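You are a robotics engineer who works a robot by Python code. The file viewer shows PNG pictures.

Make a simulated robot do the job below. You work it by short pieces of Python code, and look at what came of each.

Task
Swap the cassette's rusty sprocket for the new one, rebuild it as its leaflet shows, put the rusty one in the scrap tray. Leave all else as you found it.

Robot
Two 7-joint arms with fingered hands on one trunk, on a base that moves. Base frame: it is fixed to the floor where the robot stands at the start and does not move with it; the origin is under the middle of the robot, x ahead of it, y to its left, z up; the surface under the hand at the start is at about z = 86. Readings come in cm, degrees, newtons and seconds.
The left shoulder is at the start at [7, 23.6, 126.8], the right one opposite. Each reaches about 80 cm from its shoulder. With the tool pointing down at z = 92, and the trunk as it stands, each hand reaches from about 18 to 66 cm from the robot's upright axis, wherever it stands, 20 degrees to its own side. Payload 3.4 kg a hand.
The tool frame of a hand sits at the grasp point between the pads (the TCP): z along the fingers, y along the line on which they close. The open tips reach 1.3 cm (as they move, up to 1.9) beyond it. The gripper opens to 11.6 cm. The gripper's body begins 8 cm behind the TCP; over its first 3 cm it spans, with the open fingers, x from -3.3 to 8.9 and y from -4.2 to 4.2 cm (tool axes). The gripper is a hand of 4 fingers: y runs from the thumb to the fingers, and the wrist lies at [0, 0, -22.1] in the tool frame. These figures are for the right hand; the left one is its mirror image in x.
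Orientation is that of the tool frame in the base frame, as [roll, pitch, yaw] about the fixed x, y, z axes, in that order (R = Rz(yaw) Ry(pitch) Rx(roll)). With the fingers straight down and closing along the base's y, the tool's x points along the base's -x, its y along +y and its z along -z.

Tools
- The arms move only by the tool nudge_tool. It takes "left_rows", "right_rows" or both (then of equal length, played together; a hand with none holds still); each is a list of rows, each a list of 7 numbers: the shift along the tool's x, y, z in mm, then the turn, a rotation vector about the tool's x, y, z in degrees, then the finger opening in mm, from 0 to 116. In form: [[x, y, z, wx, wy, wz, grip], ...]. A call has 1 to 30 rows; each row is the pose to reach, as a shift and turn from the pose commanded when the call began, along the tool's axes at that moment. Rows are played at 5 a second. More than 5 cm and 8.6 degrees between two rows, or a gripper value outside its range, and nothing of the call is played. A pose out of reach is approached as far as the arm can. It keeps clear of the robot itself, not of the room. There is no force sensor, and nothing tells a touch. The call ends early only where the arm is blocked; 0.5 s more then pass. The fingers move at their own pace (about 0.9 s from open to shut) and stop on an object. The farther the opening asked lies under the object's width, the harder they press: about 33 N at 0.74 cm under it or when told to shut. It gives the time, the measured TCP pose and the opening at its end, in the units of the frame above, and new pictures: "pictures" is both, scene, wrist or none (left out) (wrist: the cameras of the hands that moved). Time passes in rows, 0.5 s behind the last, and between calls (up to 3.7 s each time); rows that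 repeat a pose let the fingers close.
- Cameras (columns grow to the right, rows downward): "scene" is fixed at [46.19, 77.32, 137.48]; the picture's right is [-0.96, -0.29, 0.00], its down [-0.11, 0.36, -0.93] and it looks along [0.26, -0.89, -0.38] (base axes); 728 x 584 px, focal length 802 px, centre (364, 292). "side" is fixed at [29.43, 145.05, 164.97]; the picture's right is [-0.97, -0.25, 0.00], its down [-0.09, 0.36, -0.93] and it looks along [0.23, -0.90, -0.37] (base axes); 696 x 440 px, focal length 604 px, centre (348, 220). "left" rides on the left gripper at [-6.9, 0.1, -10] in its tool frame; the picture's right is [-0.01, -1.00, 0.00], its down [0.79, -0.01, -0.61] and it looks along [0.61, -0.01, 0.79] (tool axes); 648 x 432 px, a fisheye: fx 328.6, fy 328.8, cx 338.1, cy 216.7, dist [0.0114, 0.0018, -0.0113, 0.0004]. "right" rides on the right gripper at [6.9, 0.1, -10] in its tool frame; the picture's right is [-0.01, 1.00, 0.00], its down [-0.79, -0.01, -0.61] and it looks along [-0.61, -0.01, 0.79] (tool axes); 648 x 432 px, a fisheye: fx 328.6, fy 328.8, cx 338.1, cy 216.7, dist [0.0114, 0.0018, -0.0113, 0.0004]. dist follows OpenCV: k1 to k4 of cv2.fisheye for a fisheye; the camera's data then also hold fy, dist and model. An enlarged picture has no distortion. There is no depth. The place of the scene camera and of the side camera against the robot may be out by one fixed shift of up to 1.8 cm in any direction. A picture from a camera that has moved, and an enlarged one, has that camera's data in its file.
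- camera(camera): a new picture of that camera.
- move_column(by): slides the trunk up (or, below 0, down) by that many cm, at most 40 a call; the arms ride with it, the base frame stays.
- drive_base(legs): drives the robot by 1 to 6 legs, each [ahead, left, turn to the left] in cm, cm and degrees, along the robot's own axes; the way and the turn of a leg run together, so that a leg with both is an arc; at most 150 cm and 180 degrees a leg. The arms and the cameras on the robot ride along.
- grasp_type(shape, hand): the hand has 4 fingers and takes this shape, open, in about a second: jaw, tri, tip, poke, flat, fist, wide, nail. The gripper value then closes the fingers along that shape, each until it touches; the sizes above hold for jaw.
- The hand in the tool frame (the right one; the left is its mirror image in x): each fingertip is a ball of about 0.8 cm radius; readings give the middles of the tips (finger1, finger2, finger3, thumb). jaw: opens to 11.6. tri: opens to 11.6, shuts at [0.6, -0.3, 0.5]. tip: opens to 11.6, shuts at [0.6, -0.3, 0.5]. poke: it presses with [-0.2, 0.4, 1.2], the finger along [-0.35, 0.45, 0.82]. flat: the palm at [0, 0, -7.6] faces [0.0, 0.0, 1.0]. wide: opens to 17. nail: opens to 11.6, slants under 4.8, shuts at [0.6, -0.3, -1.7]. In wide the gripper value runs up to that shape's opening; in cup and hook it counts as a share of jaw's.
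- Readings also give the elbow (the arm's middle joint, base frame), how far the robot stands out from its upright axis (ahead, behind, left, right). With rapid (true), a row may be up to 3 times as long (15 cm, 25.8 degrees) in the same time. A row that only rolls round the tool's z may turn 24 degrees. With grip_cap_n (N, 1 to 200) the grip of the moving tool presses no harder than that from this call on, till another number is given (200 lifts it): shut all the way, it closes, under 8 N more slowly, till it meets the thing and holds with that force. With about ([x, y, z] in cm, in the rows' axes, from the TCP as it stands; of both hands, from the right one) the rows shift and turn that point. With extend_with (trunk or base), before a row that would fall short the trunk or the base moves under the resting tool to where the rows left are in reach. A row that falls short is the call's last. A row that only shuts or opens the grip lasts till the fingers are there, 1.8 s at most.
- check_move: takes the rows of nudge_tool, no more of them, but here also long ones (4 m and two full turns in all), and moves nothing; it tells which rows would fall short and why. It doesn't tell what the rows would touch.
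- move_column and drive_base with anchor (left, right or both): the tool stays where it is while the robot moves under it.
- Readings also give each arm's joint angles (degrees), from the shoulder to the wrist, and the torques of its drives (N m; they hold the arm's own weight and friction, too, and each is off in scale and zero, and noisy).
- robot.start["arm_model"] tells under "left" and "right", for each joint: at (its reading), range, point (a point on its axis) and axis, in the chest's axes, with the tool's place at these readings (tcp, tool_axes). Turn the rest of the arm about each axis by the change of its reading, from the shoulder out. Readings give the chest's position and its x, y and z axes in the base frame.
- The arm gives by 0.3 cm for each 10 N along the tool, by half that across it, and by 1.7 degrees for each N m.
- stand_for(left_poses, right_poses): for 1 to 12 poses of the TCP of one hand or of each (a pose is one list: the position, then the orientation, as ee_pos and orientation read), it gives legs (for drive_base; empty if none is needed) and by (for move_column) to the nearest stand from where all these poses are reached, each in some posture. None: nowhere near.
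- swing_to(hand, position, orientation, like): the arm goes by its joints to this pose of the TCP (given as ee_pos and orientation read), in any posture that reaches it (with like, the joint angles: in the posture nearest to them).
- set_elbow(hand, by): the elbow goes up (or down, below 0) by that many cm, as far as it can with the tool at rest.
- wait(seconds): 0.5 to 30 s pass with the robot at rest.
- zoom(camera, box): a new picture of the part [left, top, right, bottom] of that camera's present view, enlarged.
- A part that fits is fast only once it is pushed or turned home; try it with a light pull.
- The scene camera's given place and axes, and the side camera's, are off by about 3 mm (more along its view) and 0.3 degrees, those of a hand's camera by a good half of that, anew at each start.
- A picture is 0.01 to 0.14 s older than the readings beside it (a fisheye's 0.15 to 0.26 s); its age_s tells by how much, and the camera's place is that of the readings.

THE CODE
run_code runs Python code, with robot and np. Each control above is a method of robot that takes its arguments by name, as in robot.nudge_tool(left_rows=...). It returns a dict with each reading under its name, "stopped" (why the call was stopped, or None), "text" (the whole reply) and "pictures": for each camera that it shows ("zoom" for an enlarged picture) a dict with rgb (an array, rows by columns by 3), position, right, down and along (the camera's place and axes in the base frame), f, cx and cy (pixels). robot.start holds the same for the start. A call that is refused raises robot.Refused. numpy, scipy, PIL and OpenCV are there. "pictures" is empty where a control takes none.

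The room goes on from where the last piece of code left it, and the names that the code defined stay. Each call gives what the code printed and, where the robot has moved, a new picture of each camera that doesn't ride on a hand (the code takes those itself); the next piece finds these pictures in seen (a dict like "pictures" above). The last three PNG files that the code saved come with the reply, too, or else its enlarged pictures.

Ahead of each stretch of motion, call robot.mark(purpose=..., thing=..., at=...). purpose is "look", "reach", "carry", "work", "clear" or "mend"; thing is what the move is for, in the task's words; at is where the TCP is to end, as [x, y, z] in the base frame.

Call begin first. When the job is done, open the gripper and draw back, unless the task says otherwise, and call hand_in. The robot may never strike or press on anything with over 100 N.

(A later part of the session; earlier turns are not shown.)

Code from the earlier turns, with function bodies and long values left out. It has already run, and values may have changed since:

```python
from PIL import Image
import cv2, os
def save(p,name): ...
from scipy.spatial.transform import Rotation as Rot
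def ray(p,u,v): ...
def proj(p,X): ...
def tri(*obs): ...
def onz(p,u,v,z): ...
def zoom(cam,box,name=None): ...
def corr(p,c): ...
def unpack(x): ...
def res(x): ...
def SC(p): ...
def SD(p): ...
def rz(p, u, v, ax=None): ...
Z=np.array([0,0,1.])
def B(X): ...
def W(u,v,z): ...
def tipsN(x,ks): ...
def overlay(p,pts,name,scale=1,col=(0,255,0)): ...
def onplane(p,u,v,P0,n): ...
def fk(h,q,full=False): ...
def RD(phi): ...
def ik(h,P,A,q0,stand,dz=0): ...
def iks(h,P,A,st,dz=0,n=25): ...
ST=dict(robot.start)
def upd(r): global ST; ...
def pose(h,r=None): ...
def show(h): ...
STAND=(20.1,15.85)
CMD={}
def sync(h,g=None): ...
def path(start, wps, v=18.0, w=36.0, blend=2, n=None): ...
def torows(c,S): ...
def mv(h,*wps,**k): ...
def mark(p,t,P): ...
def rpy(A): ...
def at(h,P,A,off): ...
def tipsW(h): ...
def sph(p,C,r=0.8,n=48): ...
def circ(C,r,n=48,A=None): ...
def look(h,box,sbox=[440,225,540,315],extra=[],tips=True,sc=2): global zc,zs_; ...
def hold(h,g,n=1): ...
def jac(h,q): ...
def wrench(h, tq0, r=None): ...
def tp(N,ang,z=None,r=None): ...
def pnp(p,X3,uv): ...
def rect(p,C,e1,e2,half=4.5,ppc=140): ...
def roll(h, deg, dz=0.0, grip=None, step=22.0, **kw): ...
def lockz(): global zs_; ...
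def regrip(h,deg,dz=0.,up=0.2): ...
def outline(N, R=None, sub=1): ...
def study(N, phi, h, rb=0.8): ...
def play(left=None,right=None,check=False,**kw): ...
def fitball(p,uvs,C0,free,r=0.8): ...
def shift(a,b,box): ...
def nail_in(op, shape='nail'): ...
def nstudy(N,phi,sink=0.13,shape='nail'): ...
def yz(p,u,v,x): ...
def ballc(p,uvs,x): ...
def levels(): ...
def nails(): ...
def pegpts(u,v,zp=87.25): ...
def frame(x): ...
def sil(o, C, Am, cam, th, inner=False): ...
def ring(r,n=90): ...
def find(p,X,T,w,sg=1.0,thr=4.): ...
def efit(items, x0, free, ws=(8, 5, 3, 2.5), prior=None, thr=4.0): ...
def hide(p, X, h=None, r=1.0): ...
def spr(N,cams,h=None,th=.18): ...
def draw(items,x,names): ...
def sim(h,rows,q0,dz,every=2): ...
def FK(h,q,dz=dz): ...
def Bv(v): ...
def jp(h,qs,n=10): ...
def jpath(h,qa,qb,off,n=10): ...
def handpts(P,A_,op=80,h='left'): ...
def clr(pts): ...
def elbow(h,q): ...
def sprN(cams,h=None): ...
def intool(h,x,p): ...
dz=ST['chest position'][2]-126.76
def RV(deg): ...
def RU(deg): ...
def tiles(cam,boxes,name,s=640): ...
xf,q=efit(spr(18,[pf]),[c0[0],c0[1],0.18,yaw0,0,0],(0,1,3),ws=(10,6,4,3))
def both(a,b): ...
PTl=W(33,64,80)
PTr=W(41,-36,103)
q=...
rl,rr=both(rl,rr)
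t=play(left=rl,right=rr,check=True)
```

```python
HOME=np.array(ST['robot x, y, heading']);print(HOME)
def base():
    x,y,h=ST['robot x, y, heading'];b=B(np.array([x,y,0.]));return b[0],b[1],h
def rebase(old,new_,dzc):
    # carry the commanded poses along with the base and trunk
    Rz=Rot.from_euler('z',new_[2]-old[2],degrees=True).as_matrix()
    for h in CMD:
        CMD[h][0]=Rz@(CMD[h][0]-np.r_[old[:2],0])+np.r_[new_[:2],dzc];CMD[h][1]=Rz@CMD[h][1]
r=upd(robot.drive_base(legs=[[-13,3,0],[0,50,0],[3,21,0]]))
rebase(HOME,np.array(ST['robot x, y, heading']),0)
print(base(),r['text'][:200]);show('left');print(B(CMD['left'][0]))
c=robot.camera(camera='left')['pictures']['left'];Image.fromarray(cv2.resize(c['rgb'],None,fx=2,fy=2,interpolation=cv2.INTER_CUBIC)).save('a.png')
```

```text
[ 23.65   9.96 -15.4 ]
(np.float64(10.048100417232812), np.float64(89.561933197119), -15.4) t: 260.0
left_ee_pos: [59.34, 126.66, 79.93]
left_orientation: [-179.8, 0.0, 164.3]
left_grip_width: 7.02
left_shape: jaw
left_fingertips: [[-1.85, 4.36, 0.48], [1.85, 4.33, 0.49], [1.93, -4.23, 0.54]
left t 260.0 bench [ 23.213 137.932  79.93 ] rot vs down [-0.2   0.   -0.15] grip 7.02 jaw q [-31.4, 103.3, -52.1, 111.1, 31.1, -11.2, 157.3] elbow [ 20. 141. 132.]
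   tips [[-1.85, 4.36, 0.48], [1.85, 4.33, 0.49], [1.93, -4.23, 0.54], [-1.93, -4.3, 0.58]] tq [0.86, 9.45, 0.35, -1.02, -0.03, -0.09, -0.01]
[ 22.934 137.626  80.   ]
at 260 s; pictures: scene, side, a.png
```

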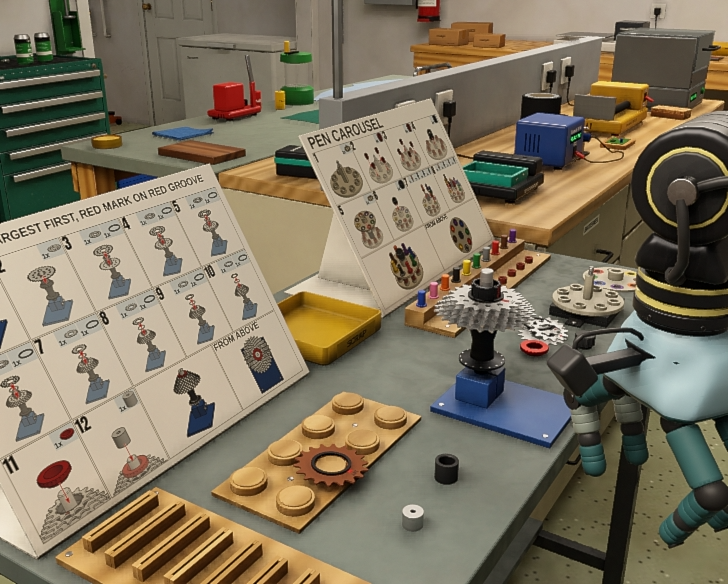

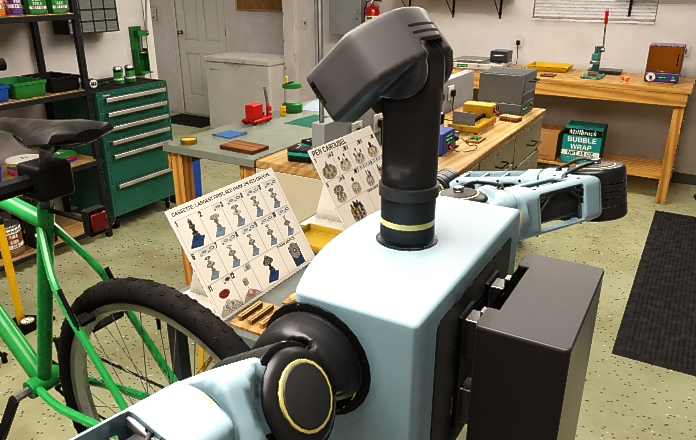

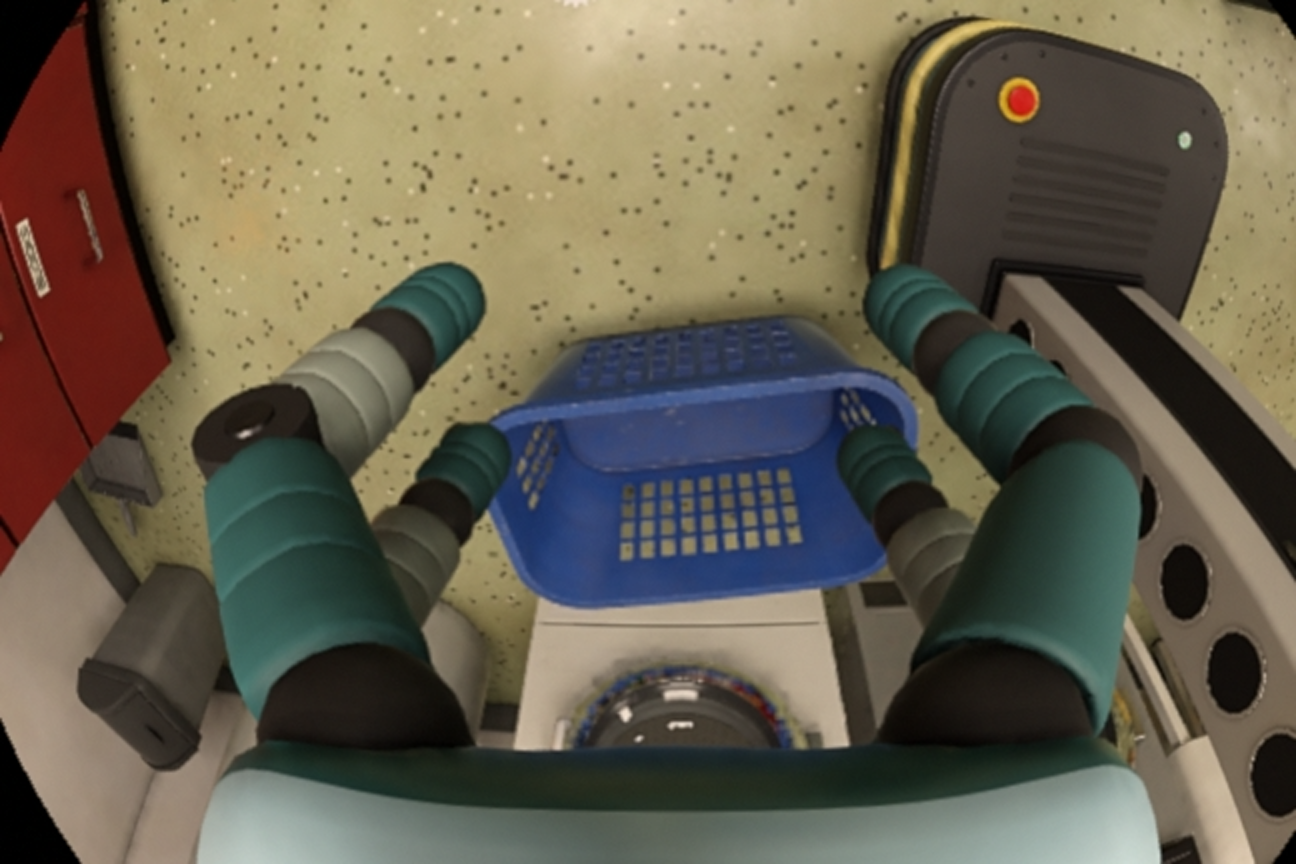

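```python
STAND0=STAND;STAND=base()[:2]
for by in(-40,-28):
    z0=ST['chest position'][2];r=upd(robot.move_column(by=by));b=np.array(ST['robot x, y, heading']);rebase(b,b,by)
    print(ST['chest position'],r['stopped'])
    if r['stopped']: break
show('left');show('right');dz=ST['chest position'][2]-126.76
q=np.array(ST['left_joint angles'])
for P in(W(27,142,10),W(30,146,7),W(33.6,149.5,4),W(33.6,149.5,1.2)):
    q,e=ik('left',P,RD(0),q,STAND,dz);print(q.round(0),round(e,2))
c=robot.camera(camera='left')['pictures']['left'];save(c,'a.png')
```

```text
[33.61, 83.81, 89.81] None
[33.5, 83.85, 61.85] None
left t 269.8 bench [ 22.987 137.848  12.04 ] rot vs down [-0.1   0.   -0.15] grip 7.02 jaw q [-30.9, 103.1, -52.4, 111.0, 31.9, -11.2, 156.3] elbow [ 20. 140.  64.]
   tips [[-1.85, 4.36, 0.48], [1.85, 4.33, 0.49], [1.93, -4.23, 0.54], [-1.93, -4.3, 0.58]] tq [1.31, 8.84, 0.79, -1.31, -0.1, -0.12, -0.08]
right t 269.8 bench [30.843 37.885 35.02 ] rot vs down [   0.22   -0.16 -125.05] grip 5.98 nail q [84.0, 130.3, -96.2, 125.2, -93.1, 78.7, -150.0] elbow [ 1. 44. 63.]
   tips [[1.9, 3.84, -0.71], [-1.89, 3.78, -0.61], [-1.85, -3.79, -0.7], [1.87, -3.81, -0.52]] tq [-0.86, 1.55, 6.17, -0.05, 0.08, 0.06, 0.03]
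[-27.  96. -48.  97.  83. -15. 101.] 0.01
[-21.  83. -42.  79.  96. -27.  77.] 0.0
[ -6.  67. -41.  56.  95. -39.  62.] 0.0
[ -0.  60. -41.  45.  94. -40.  55.] 0.0
at 270 s; pictures: scene, side, a.png
```

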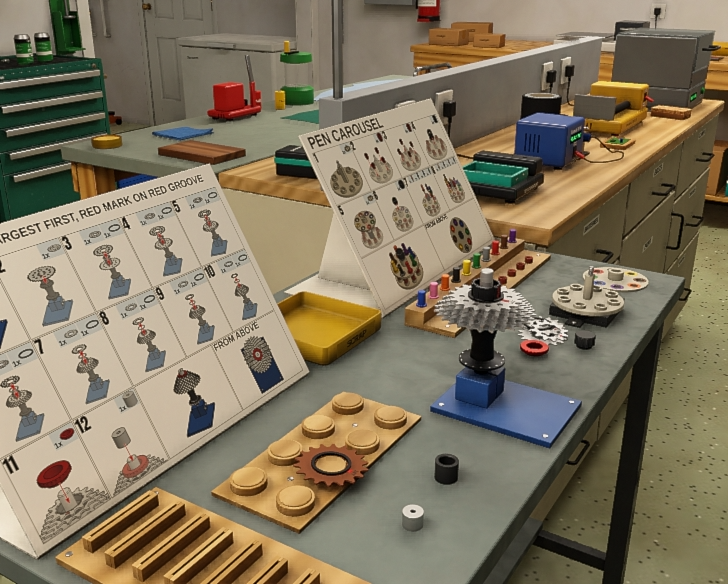

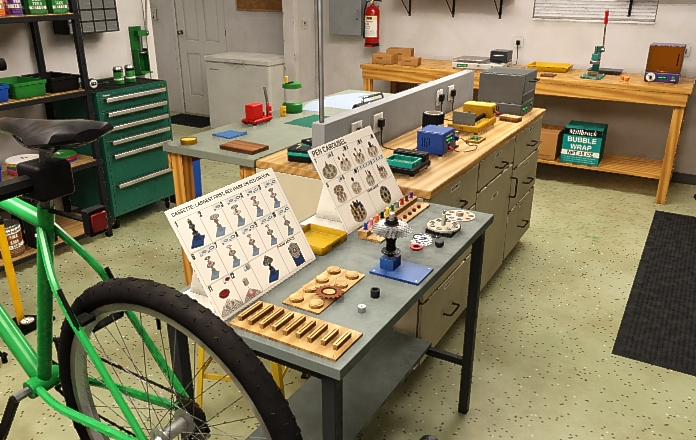

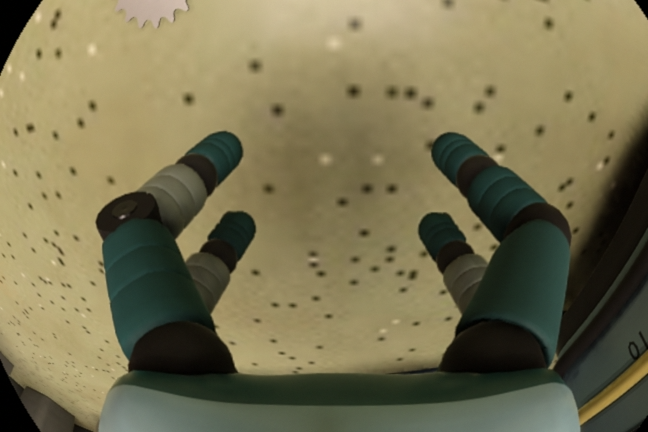

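```python
pf=zoom('left',[100,0,200,30])
best=None
for du in(-.6,0,.6):
  for dv in(-.6,0,.6):
    x,q=efit(spr(18,[pf]),xf+[du,dv,0,0,0,0],(0,1,3),ws=(24,14,8,5,3))
    if best is None or q[0]*q[1]>best[1][0]*best[1][1]: best=(x,q)
xf1,q=best;print(xf1.round(2),q);draw(spr(18,[pf]),xf1,['b.png'])
r=upd(robot.move_column(by=-4));b=np.array(ST['robot x, y, heading']);rebase(b,b,-4);dz=ST['chest position'][2]-126.76
CMD['left'][0]=(CMD['left'][0]+pose('left')[0])/2
PF=W(xf1[0],xf1[1],0);AF=RD(0)
mark('reach','new sprocket',PF+1.3*Z)
rows=mv('left',(PF+4.5*Z,AF,64,12.),(PF+2.4*Z,AF,62,5.));t=play(left=rows,check=True);print(t[:100])
if t.startswith('every'):
    r=play(left=rows);tqL=np.array(ST['left_joint torques'])
    pl=zoom('left',[190,70,490,330])
    xf2,q=efit(spr(18,[pl],'left'),xf1,range(6),ws=(20,14,8,5,3,2.5),prior=[.5,.5,.5,3,2,2]);print(xf2.round(3),q,intool('left',xf2,pl))
    draw(spr(18,[pl],'left'),xf2,['a.png'])
```

```text
[  33.42  150.08    0.18 -182.32    0.      0.  ] (138, 0.68, 0.66)
left hand would fall short: row 4, 5, 6, 7, 8, 9, 10 (row 4: joint 1 at its end (1 is at the shoulde
at 271 s; pictures: scene, side, b.png
```

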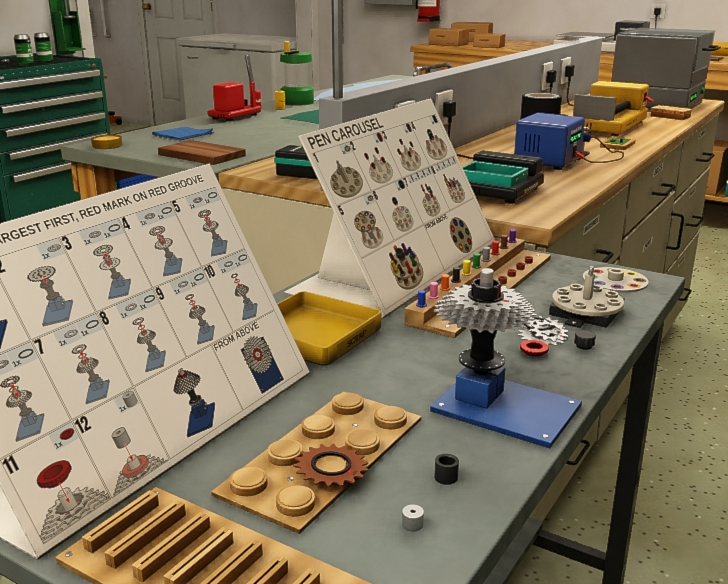

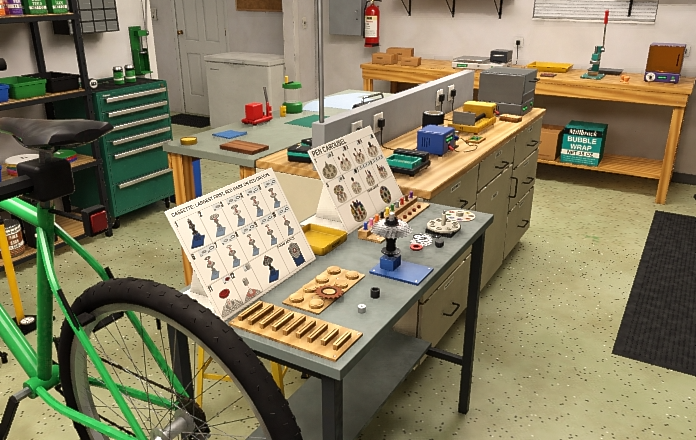

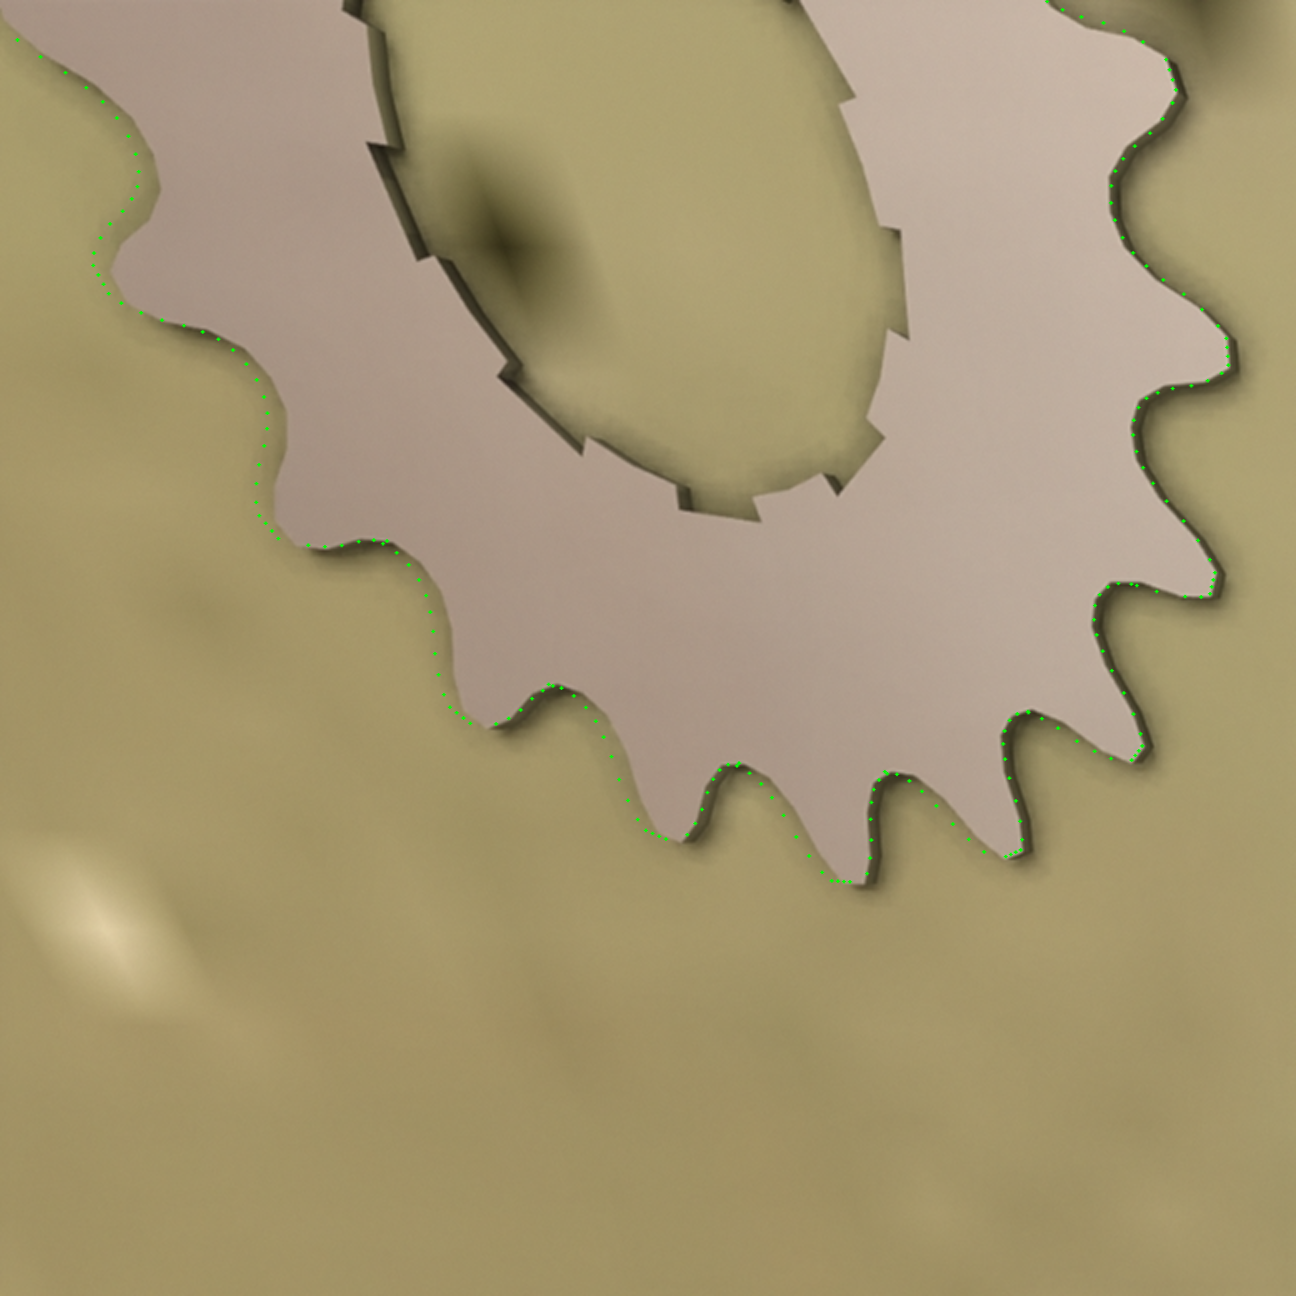

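```python
print(t[:400]);show('left')
cands={'v first':[(W(24,148,8),AF,64,10.),(PF+4.5*Z,AF,64,10.)],'u first':[(W(32,139,8),AF,64,10.),(PF+4.5*Z,AF,64,10.)],'slow':[(PF+4.5*Z,AF,64,4.)],'direct':[(PF+4.5*Z,AF,64,20.)]}
for k,w in cands.items():
    rows=mv('left',*w,(PF+2.4*Z,AF,62,5.));print(k,len(rows),play(left=rows,check=True)[:170])
qa=np.array(ST['left_joint angles']);qb,e=ik('left',PF+7*Z,AF,np.array([0,70,-50,65,95,-39,62.]),STAND,dz);print(qb.round(0),e)
jp('left',[qa,qb],5) if False else [print(B(FK('left',qa+(qb-qa)*t_,dz)[0]).round(1)) for t_ in np.linspace(0,1,7)]
```

```text
left hand would fall short: row 4, 5, 6, 7, 8, 9, 10 (row 4: joint 1 at its end (1 is at the shoulder); short by 2.1 cm and 0.0 degrees; another posture of the arm reaches the last pose; with extend_with the robot looks for a place from which the rows are in reach)
left fingertips at the last pose, as now bent (base frame): [[75.4, 139.2, 1.9], [71.8, 140.2, 1.9], [69.4, 132.0, 1.9], [73.1, 130.9,
left t 270.8 bench [ 23.205 137.961   7.88 ] rot vs down [-0.1   0.   -0.15] grip 7.02 jaw q [-31.8, 103.0, -51.7, 110.8, 31.6, -11.2, 156.7] elbow [ 20. 141.  60.]
   tips [[-1.85, 4.36, 0.48], [1.85, 4.33, 0.49], [1.93, -4.23, 0.54], [-1.93, -4.3, 0.58]] tq [1.18, 8.45, 0.51, -1.21, -0.06, -0.12, -0.02]
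v first 14 left hand would fall short: row 8, 9, 10, 11, 12, 13, 14 (row 8: joint 1, 7 at its end (1 is at the shoulder); short by 2.1 cm and 0.0 degrees; another posture of the arm
u first 14 every row is in reach
left fingertips at the last pose, as now bent (base frame): [[75.4, 139.2, 1.9], [71.8, 140.2, 1.9], [69.4, 132.0, 1.9], [73.1, 130.9, 1.9]]
slow 24 left hand would fall short: row 10, 11, 12, 13, 14, 15, 16, 17, 18, 19, 20, 21, 22, 23, 24 (row 10: joint 1, 7 at its end (1 is at the shoulder); short by 0.8 cm and 0.0 
direct 8 every row is in reach
left fingertips at the last pose, as now bent (base frame): [[75.4, 139.2, 1.9], [71.8, 140.2, 1.9], [69.4, 132.0, 1.9], [73.1, 130.9, 1.9]]
[ -5.  86. -52.  74. 108. -34.  66.] 0.0005762368571387146
[ 23.3 137.6   8. ]
[ 25.4 142.    7.5]
[ 26.9 145.5   7.2]
[ 28.2 148.1   7.1]
[ 29.5 149.6   7. ]
[ 31.1 150.2   6.9]
[ 33.4 150.1   7. ]
at 271 s; pictures: scene, side
```

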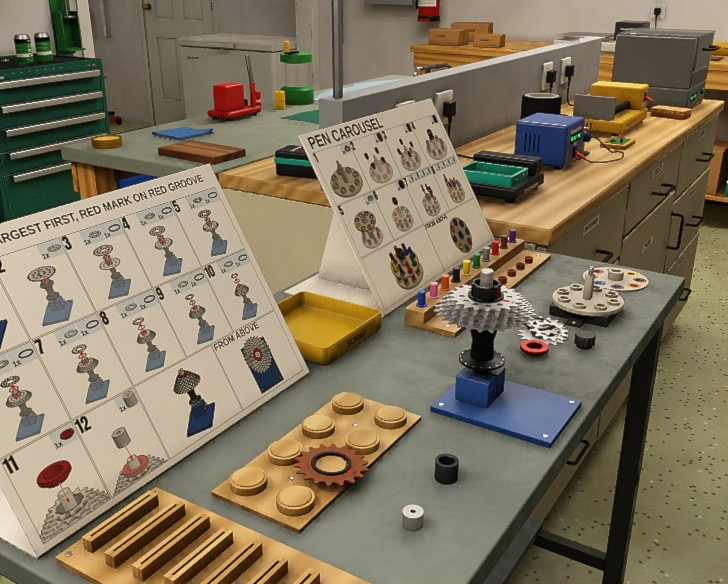

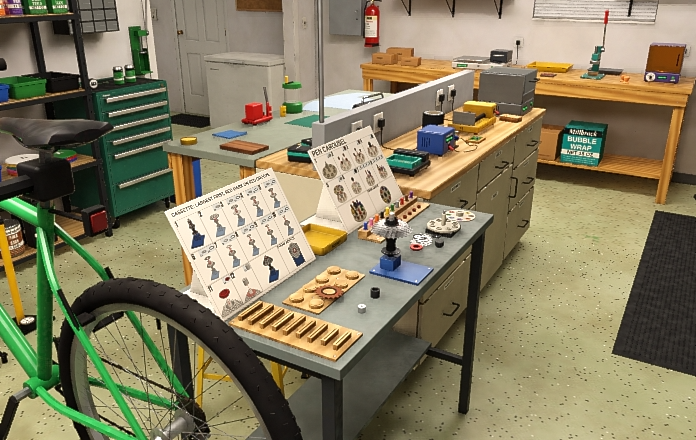

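```python
def swing(h,P,A_,like):
    r=upd(robot.swing_to(hand=h,position=[float(v) for v in P],orientation=[float(v) for v in rpy(A_)],like=[float(v) for v in like]))
    CMD[h]=[P.copy(),A_.copy(),CMD[h][2]];show(h);return r
swing('left',PF+7*Z,AF,qb)
rows=mv('left',(PF+2.3*Z,AF,62,7.));t=play(left=rows,check=True);print(t[:60])
if t.startswith('every'):
    r=play(left=rows);tqL=np.array(ST['left_joint torques'])
    pl=zoom('left',[190,70,490,330])
    xf2,q=efit(spr(18,[pl],'left'),xf1,range(6),ws=(20,14,8,5,3,2.5),prior=[.5,.5,.5,3,2,2]);print(xf2.round(3),q,intool('left',xf2,pl))
    draw(spr(18,[pl],'left'),xf2,['a.png'])
```

```text
left t 272.7 bench [ 33.366 150.161   6.99 ] rot vs down [-0.1   0.   -0.15] grip 7.02 jaw q [-17.2, 87.5, -39.8, 75.6, 107.1, -34.8, 67.0] elbow [ 18. 141.  54.]
   tips [[-1.85, 4.36, 0.48], [1.85, 4.33, 0.49], [1.93, -4.23, 0.54], [-1.93, -4.3, 0.58]] tq [2.85, 12.15, 3.1, -2.8, -0.13, -0.03, -0.06]
every row is in reach
left fingertips at the last pose, as n
left t 274.1 bench [ 33.447 149.945   2.28 ] rot vs down [ 0.1   0.1  -0.15] grip 6.24 jaw q [-10.7, 74.5, -39.0, 64.2, 97.8, -38.8, 64.4] elbow [ 17. 139.  48.]
   tips [[-1.86, 3.87, 0.5], [1.88, 4.01, 0.51], [1.95, -3.93, 0.47], [-1.89, -3.9, 0.42]] tq [2.95, 12.14, 2.93, -2.59, -0.14, -0.06, 0.02]
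   err(bench) [ 0.028 -0.132 -0.02 ] [ 0.12  0.07 -0.15]
[  33.432  150.107   -0.023 -181.99     0.34    -0.932] (324, 0.78, 0.49) (array([0.069, 0.109, 2.255]), array([[-0.999, -0.032,  0.018],
       [-0.032,  0.999, -0.004],
       [-0.018, -0.005, -1.   ]]))
at 274 s; pictures: scene, side, a.png
```

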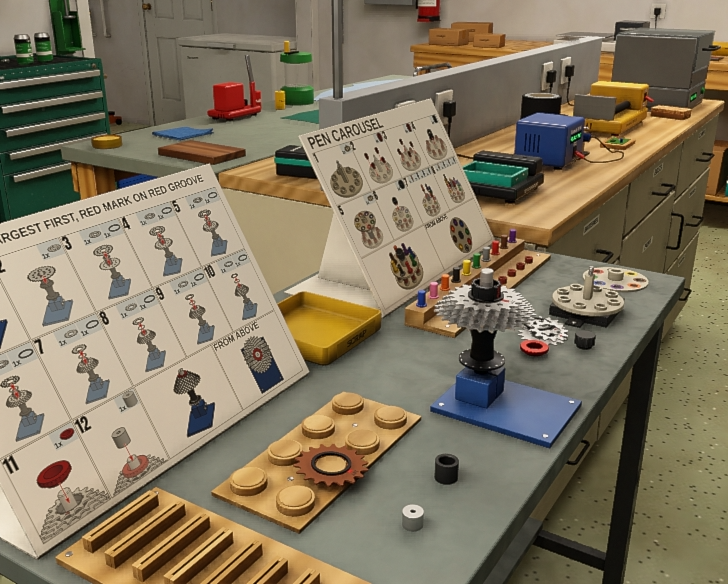

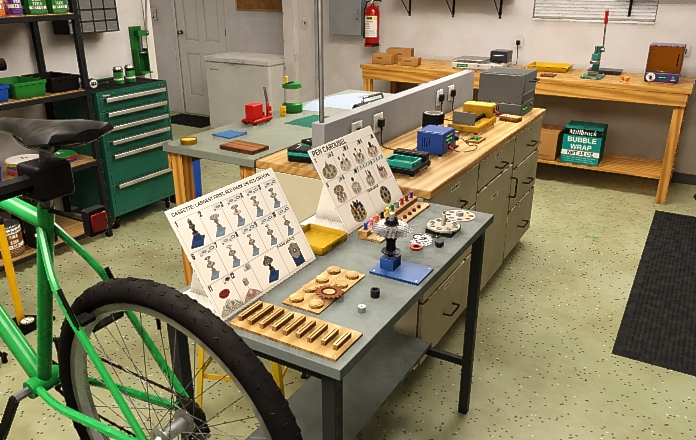

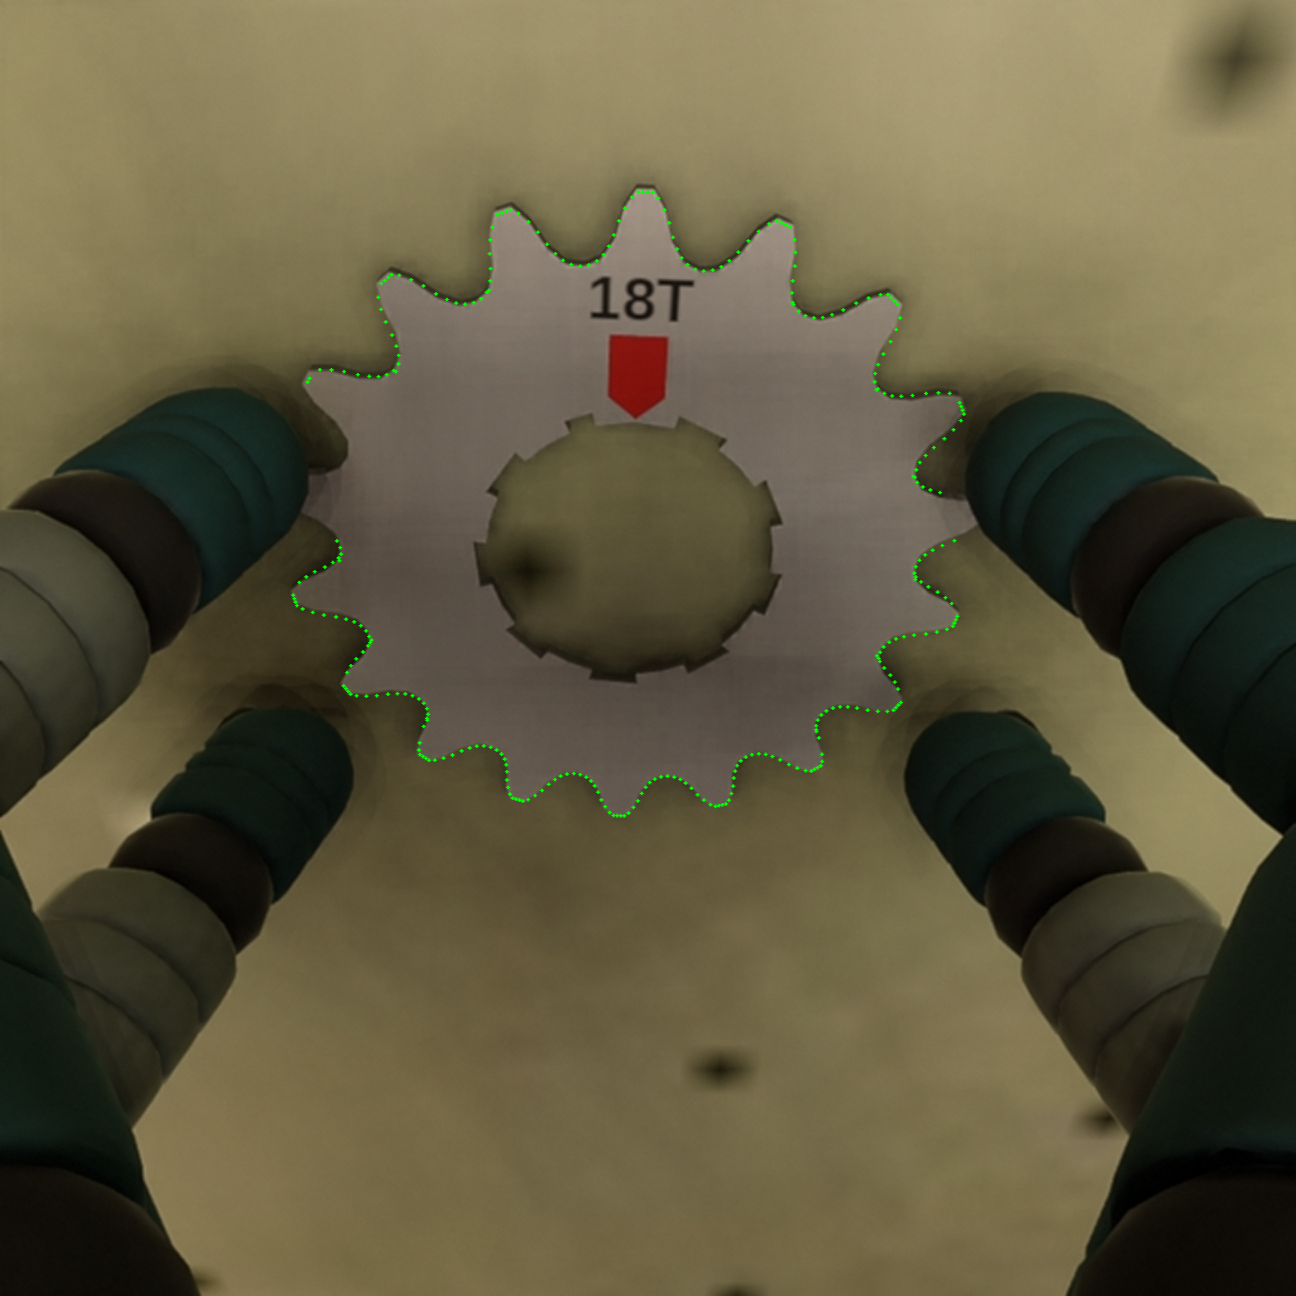

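```python
AF=RD(8)
rows=[[PF+z*Z,RD(a),g] for z,a,g in[(2.0,4,62),(1.6,8,58),(1.3,8,58),(1.1,8,58),(0.97,8,58),(0.95,8,58),(0.95,8,54),(0.95,8,50),(0.95,8,46),(0.95,8,0),(0.95,8,0)]]
r=play(left=rows,grip_cap_n=9)
print(wrench('left',tqL))
def inhand(h,N,x0,name='a.png',box=None):
    p=zoom(h,box or ([190,90,490,330]))
    x,q=efit(spr(N,[p],h),x0,range(6),ws=(14,8,5,3,2.5),prior=[.5,.5,.5,3,2,2]);c,Am=intool(h,x,p)
    print('fit',x.round(2),q,'in tool',c.round(3),'yaw',np.degrees(np.arctan2(Am[1,0],Am[0,0])).round(2),'normal',Am[:2,2].round(3))
    if name: overlay(p,np.zeros((1,3)),name,2)
    return p,x
pF1,xf3=inhand('left',18,xf2)
```

```text
left t 276.6 bench [ 33.436 150.097   1.29 ] rot vs down [0.09 0.21 8.05] grip 5.14 jaw q [-8.7, 71.6, -39.2, 60.8, 96.5, -39.6, 71.0] elbow [ 18. 139.  46.]
   tips [[-1.86, 3.35, 0.38], [1.87, 3.34, 0.4], [1.83, -3.45, 0.43], [-1.85, -3.34, 0.41]] tq [1.55, 8.9, 1.9, -1.64, 0.02, 0.15, 0.03]
   err(bench) [0.017 0.021 0.34 ] [0.13 0.19 0.05]
[ 0.68 -0.6  -8.56  0.02 -0.1   0.01]
fit [  33.39  149.98   -0.02 -182.14    0.12   -0.89] (220, 0.77, 0.48) in tool [0.085 0.036 1.287] yaw -169.82 normal [0.019 0.002]
at 277 s; pictures: scene, side, a.png
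```

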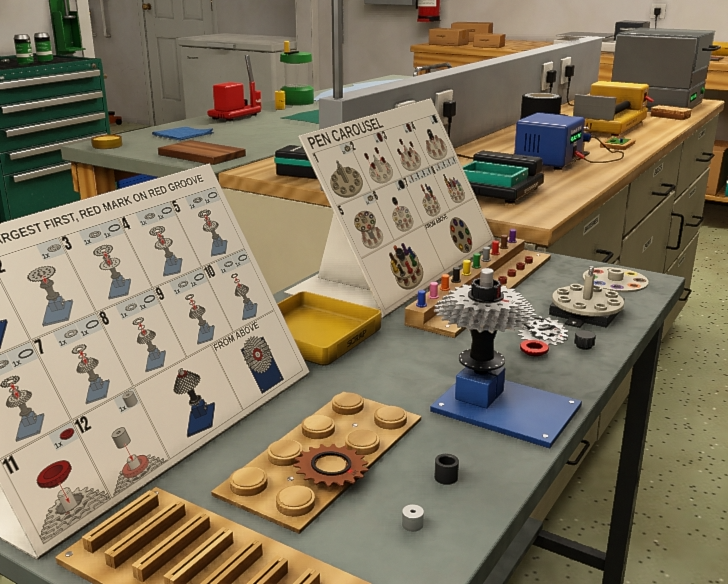

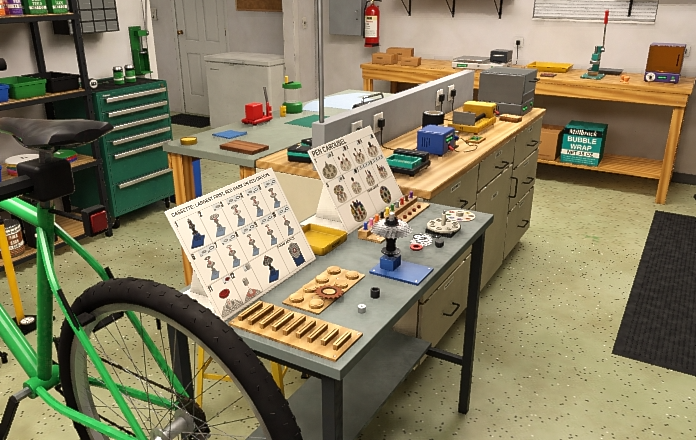

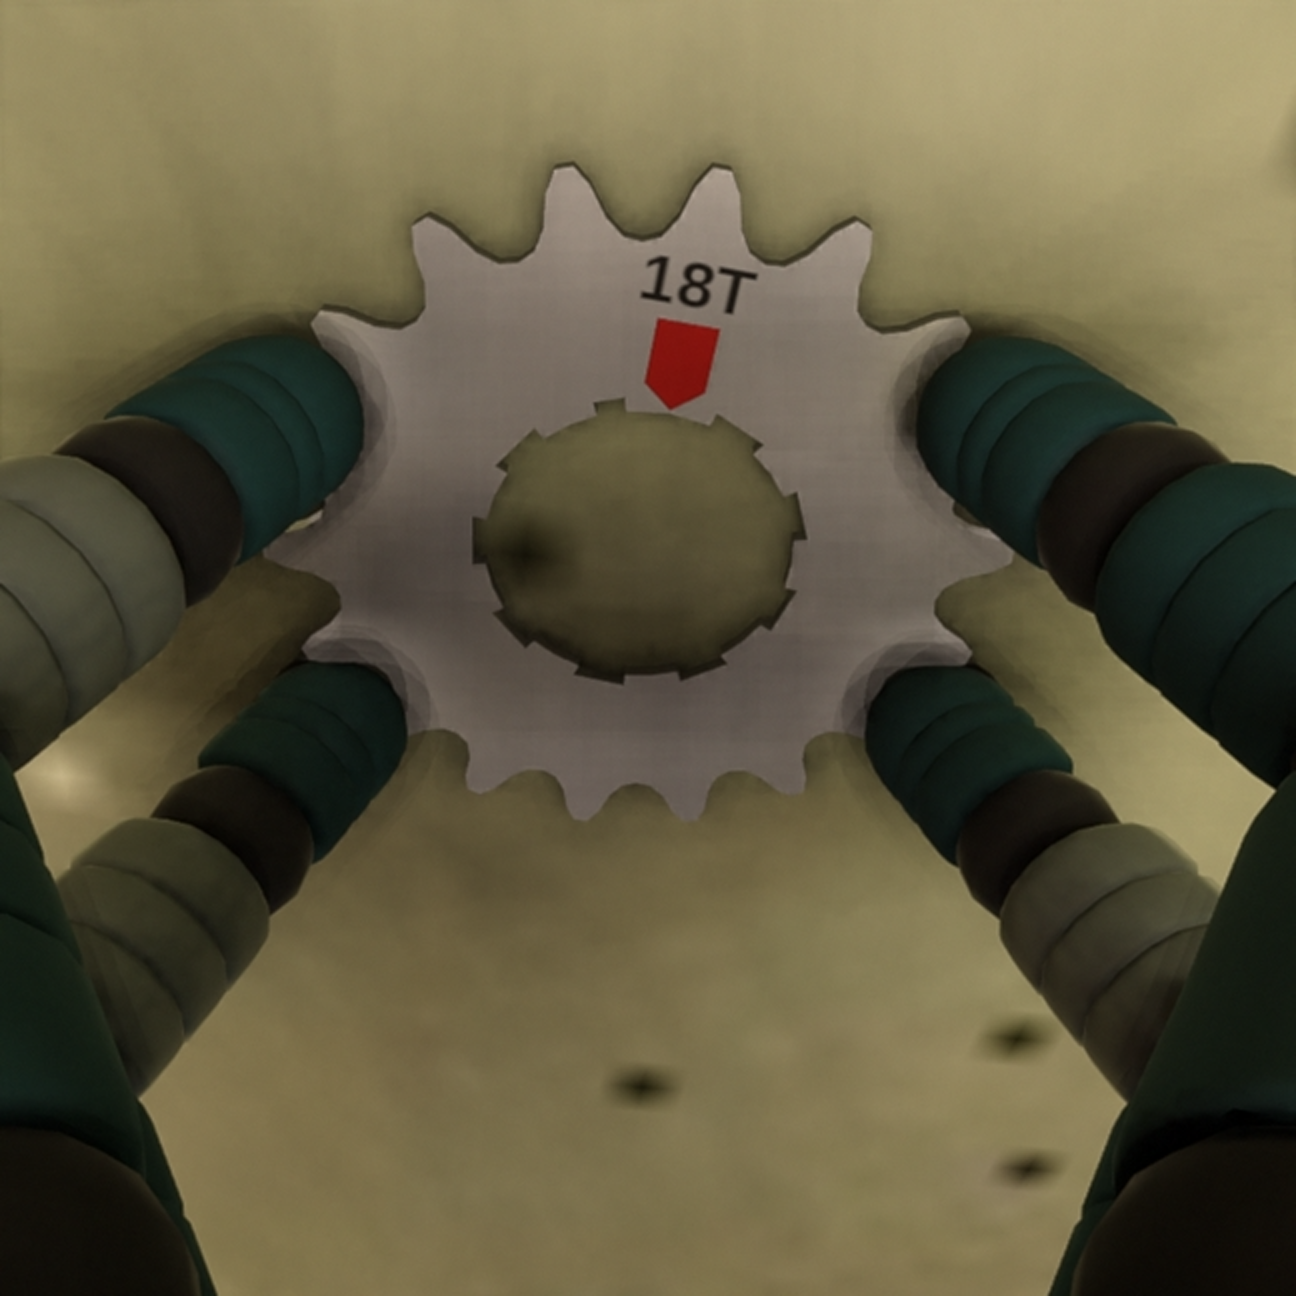

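```python
mark('carry','new sprocket',PF+1.9*Z)
r=play(left=[[PF+z*Z,AF,0] for z in(1.1,1.3,1.6,1.9)])
print(wrench('left',tqL))
pF2,xf4=inhand('left',18,xf3+[0,0,.55,0,0,0])
```

```text
left t 277.8 bench [ 33.411 150.039   1.84 ] rot vs down [-0.01  0.2   7.85] grip 5.14 jaw q [-10.2, 73.5, -39.0, 63.2, 97.3, -39.0, 72.1] elbow [ 17. 139.  48.]
   tips [[-1.86, 3.35, 0.38], [1.87, 3.34, 0.4], [1.83, -3.45, 0.43], [-1.85, -3.34, 0.41]] tq [2.13, 13.27, 3.21, -2.01, -0.04, -0.18, -0.09]
   err(bench) [-0.008 -0.038 -0.06 ] [ 0.03  0.2  -0.15]
[-1.6  -1.29  4.09  0.03 -0.24 -0.1 ]
fit [  33.29  149.9     0.51 -182.23    0.14   -0.07] (218, 0.92, 0.28) in tool [0.052 0.04  1.337] yaw -169.92 normal [ 0.005 -0.002]
at 278 s; pictures: scene, side, a.png
```

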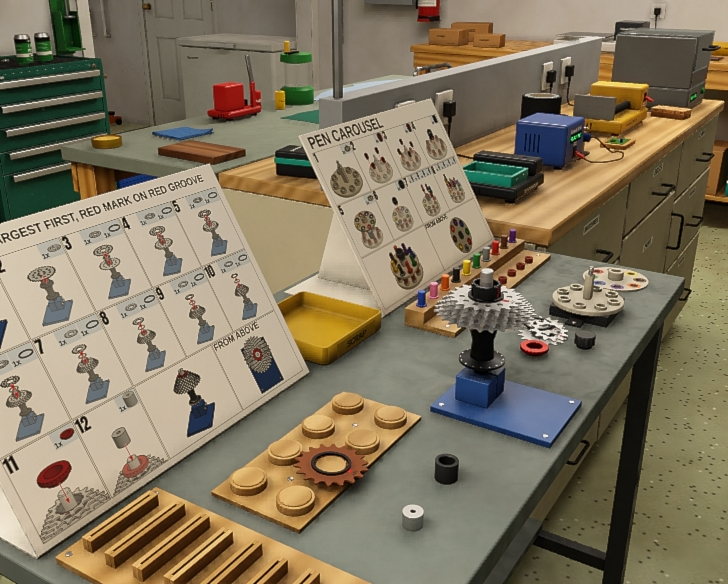

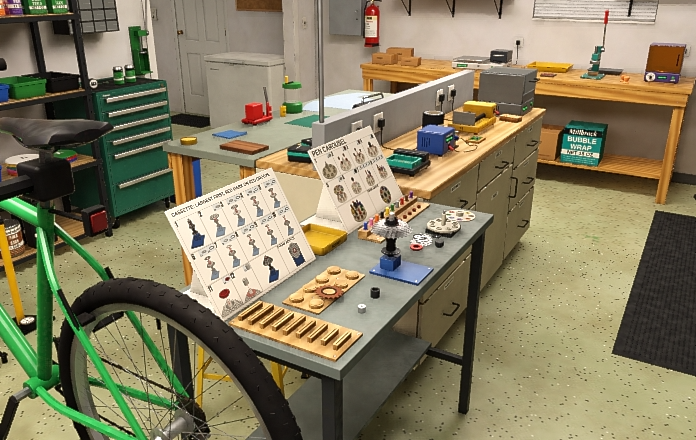

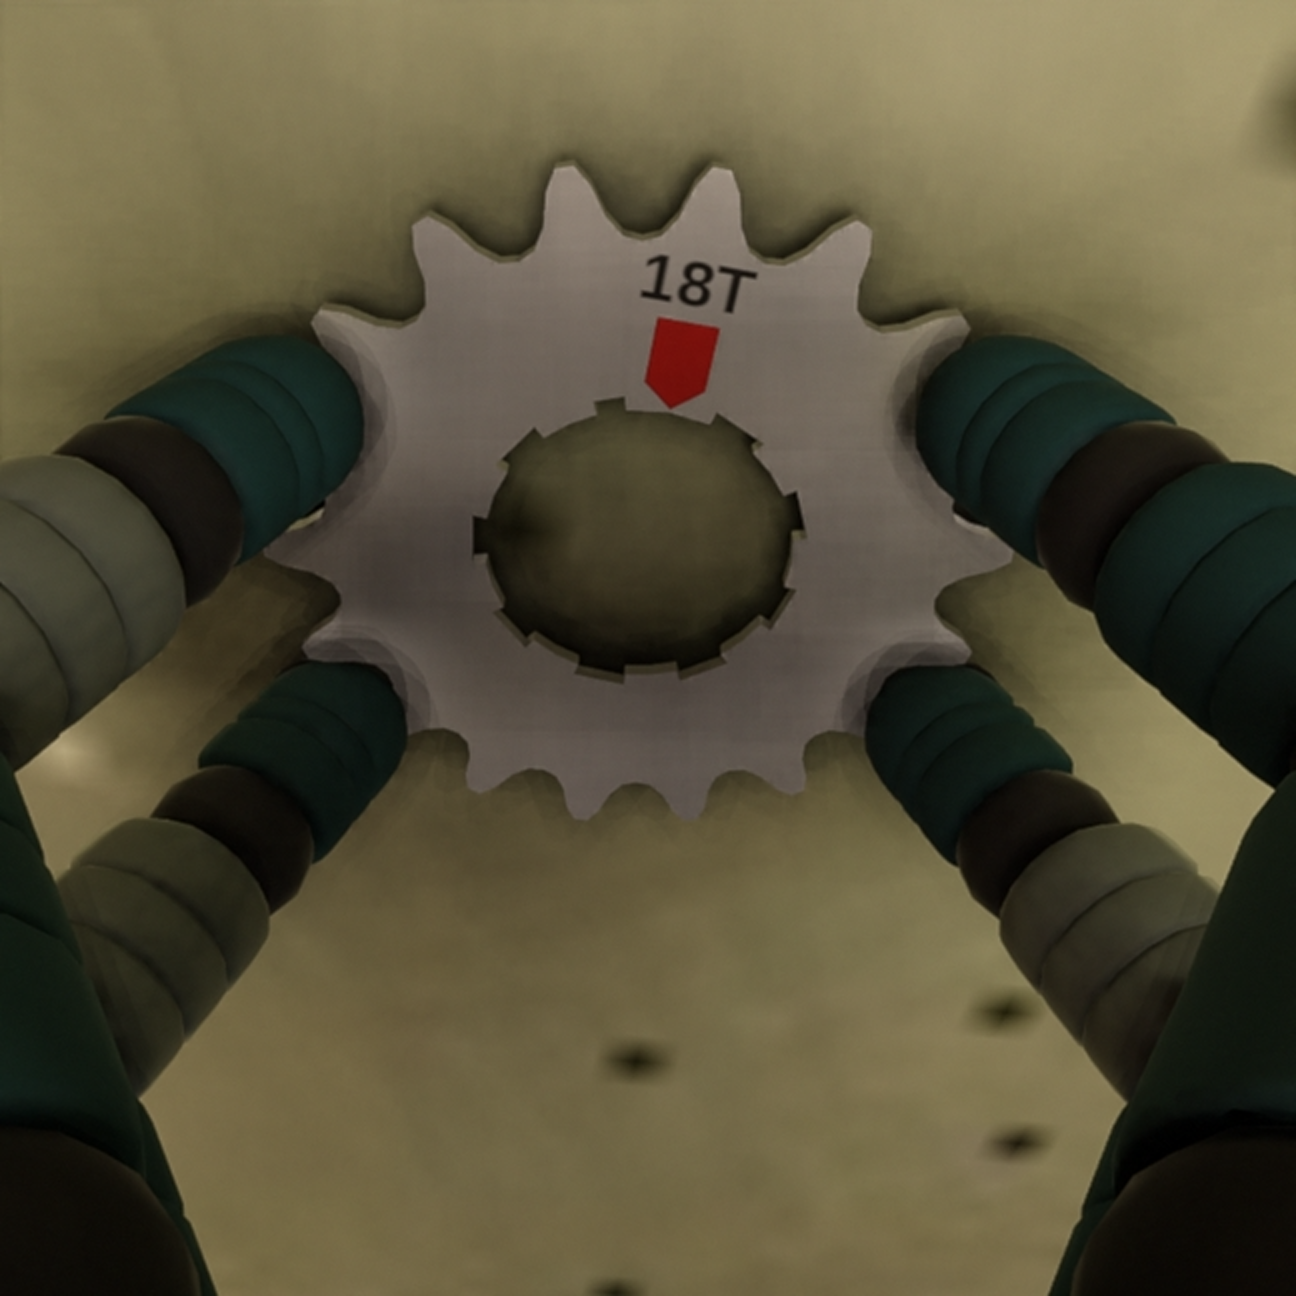

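```python
def creep(a,b):
    return [shift(a,b,bx)[:2] for bx in[(620,240,780,420),(520,640,760,700),(455,440,540,620),(740,440,830,620)]]
for i in range(3):
    upd(robot.wait(seconds=6))
    p,x=inhand('left',18,xf4,name=None);print(ST['t'],creep(pF2,p),ST['left_fingertips'])
overlay(p,np.zeros((1,3)),'a.png',2)
```

```text
fit [  33.28  149.89    0.5  -182.25    0.1    -0.02] (218, 0.94, 0.27) in tool [0.055 0.031 1.327] yaw -169.9 normal [ 0.004 -0.002]
283.8 [(0.0, 0.0), (0.0, 0.0), (0.0, 0.0), (0.0, 0.0)] [[-1.86, 3.35, 0.38], [1.87, 3.34, 0.4], [1.83, -3.45, 0.43], [-1.85, -3.34, 0.41]]
fit [  33.28  149.89    0.5  -182.25    0.1    -0.03] (219, 0.94, 0.29) in tool [0.055 0.031 1.327] yaw -169.9 normal [ 0.004 -0.002]
289.8 [(0.0, 0.0), (0.0, 0.0), (0.0, 0.0), (0.0, 0.0)] [[-1.86, 3.35, 0.38], [1.87, 3.34, 0.4], [1.83, -3.45, 0.43], [-1.85, -3.34, 0.41]]
fit [  33.28  149.89    0.5  -182.24    0.09   -0.07] (217, 0.93, 0.28) in tool [0.054 0.03  1.326] yaw -169.91 normal [ 0.005 -0.001]
295.8 [(0.0, 0.0), (0.0, -0.25), (0.0, -0.25), (0.0, 0.0)] [[-1.86, 3.35, 0.38], [1.87, 3.34, 0.4], [1.83, -3.45, 0.43], [-1.85, -3.34, 0.41]]
at 296 s; pictures: scene, side, a.png
```

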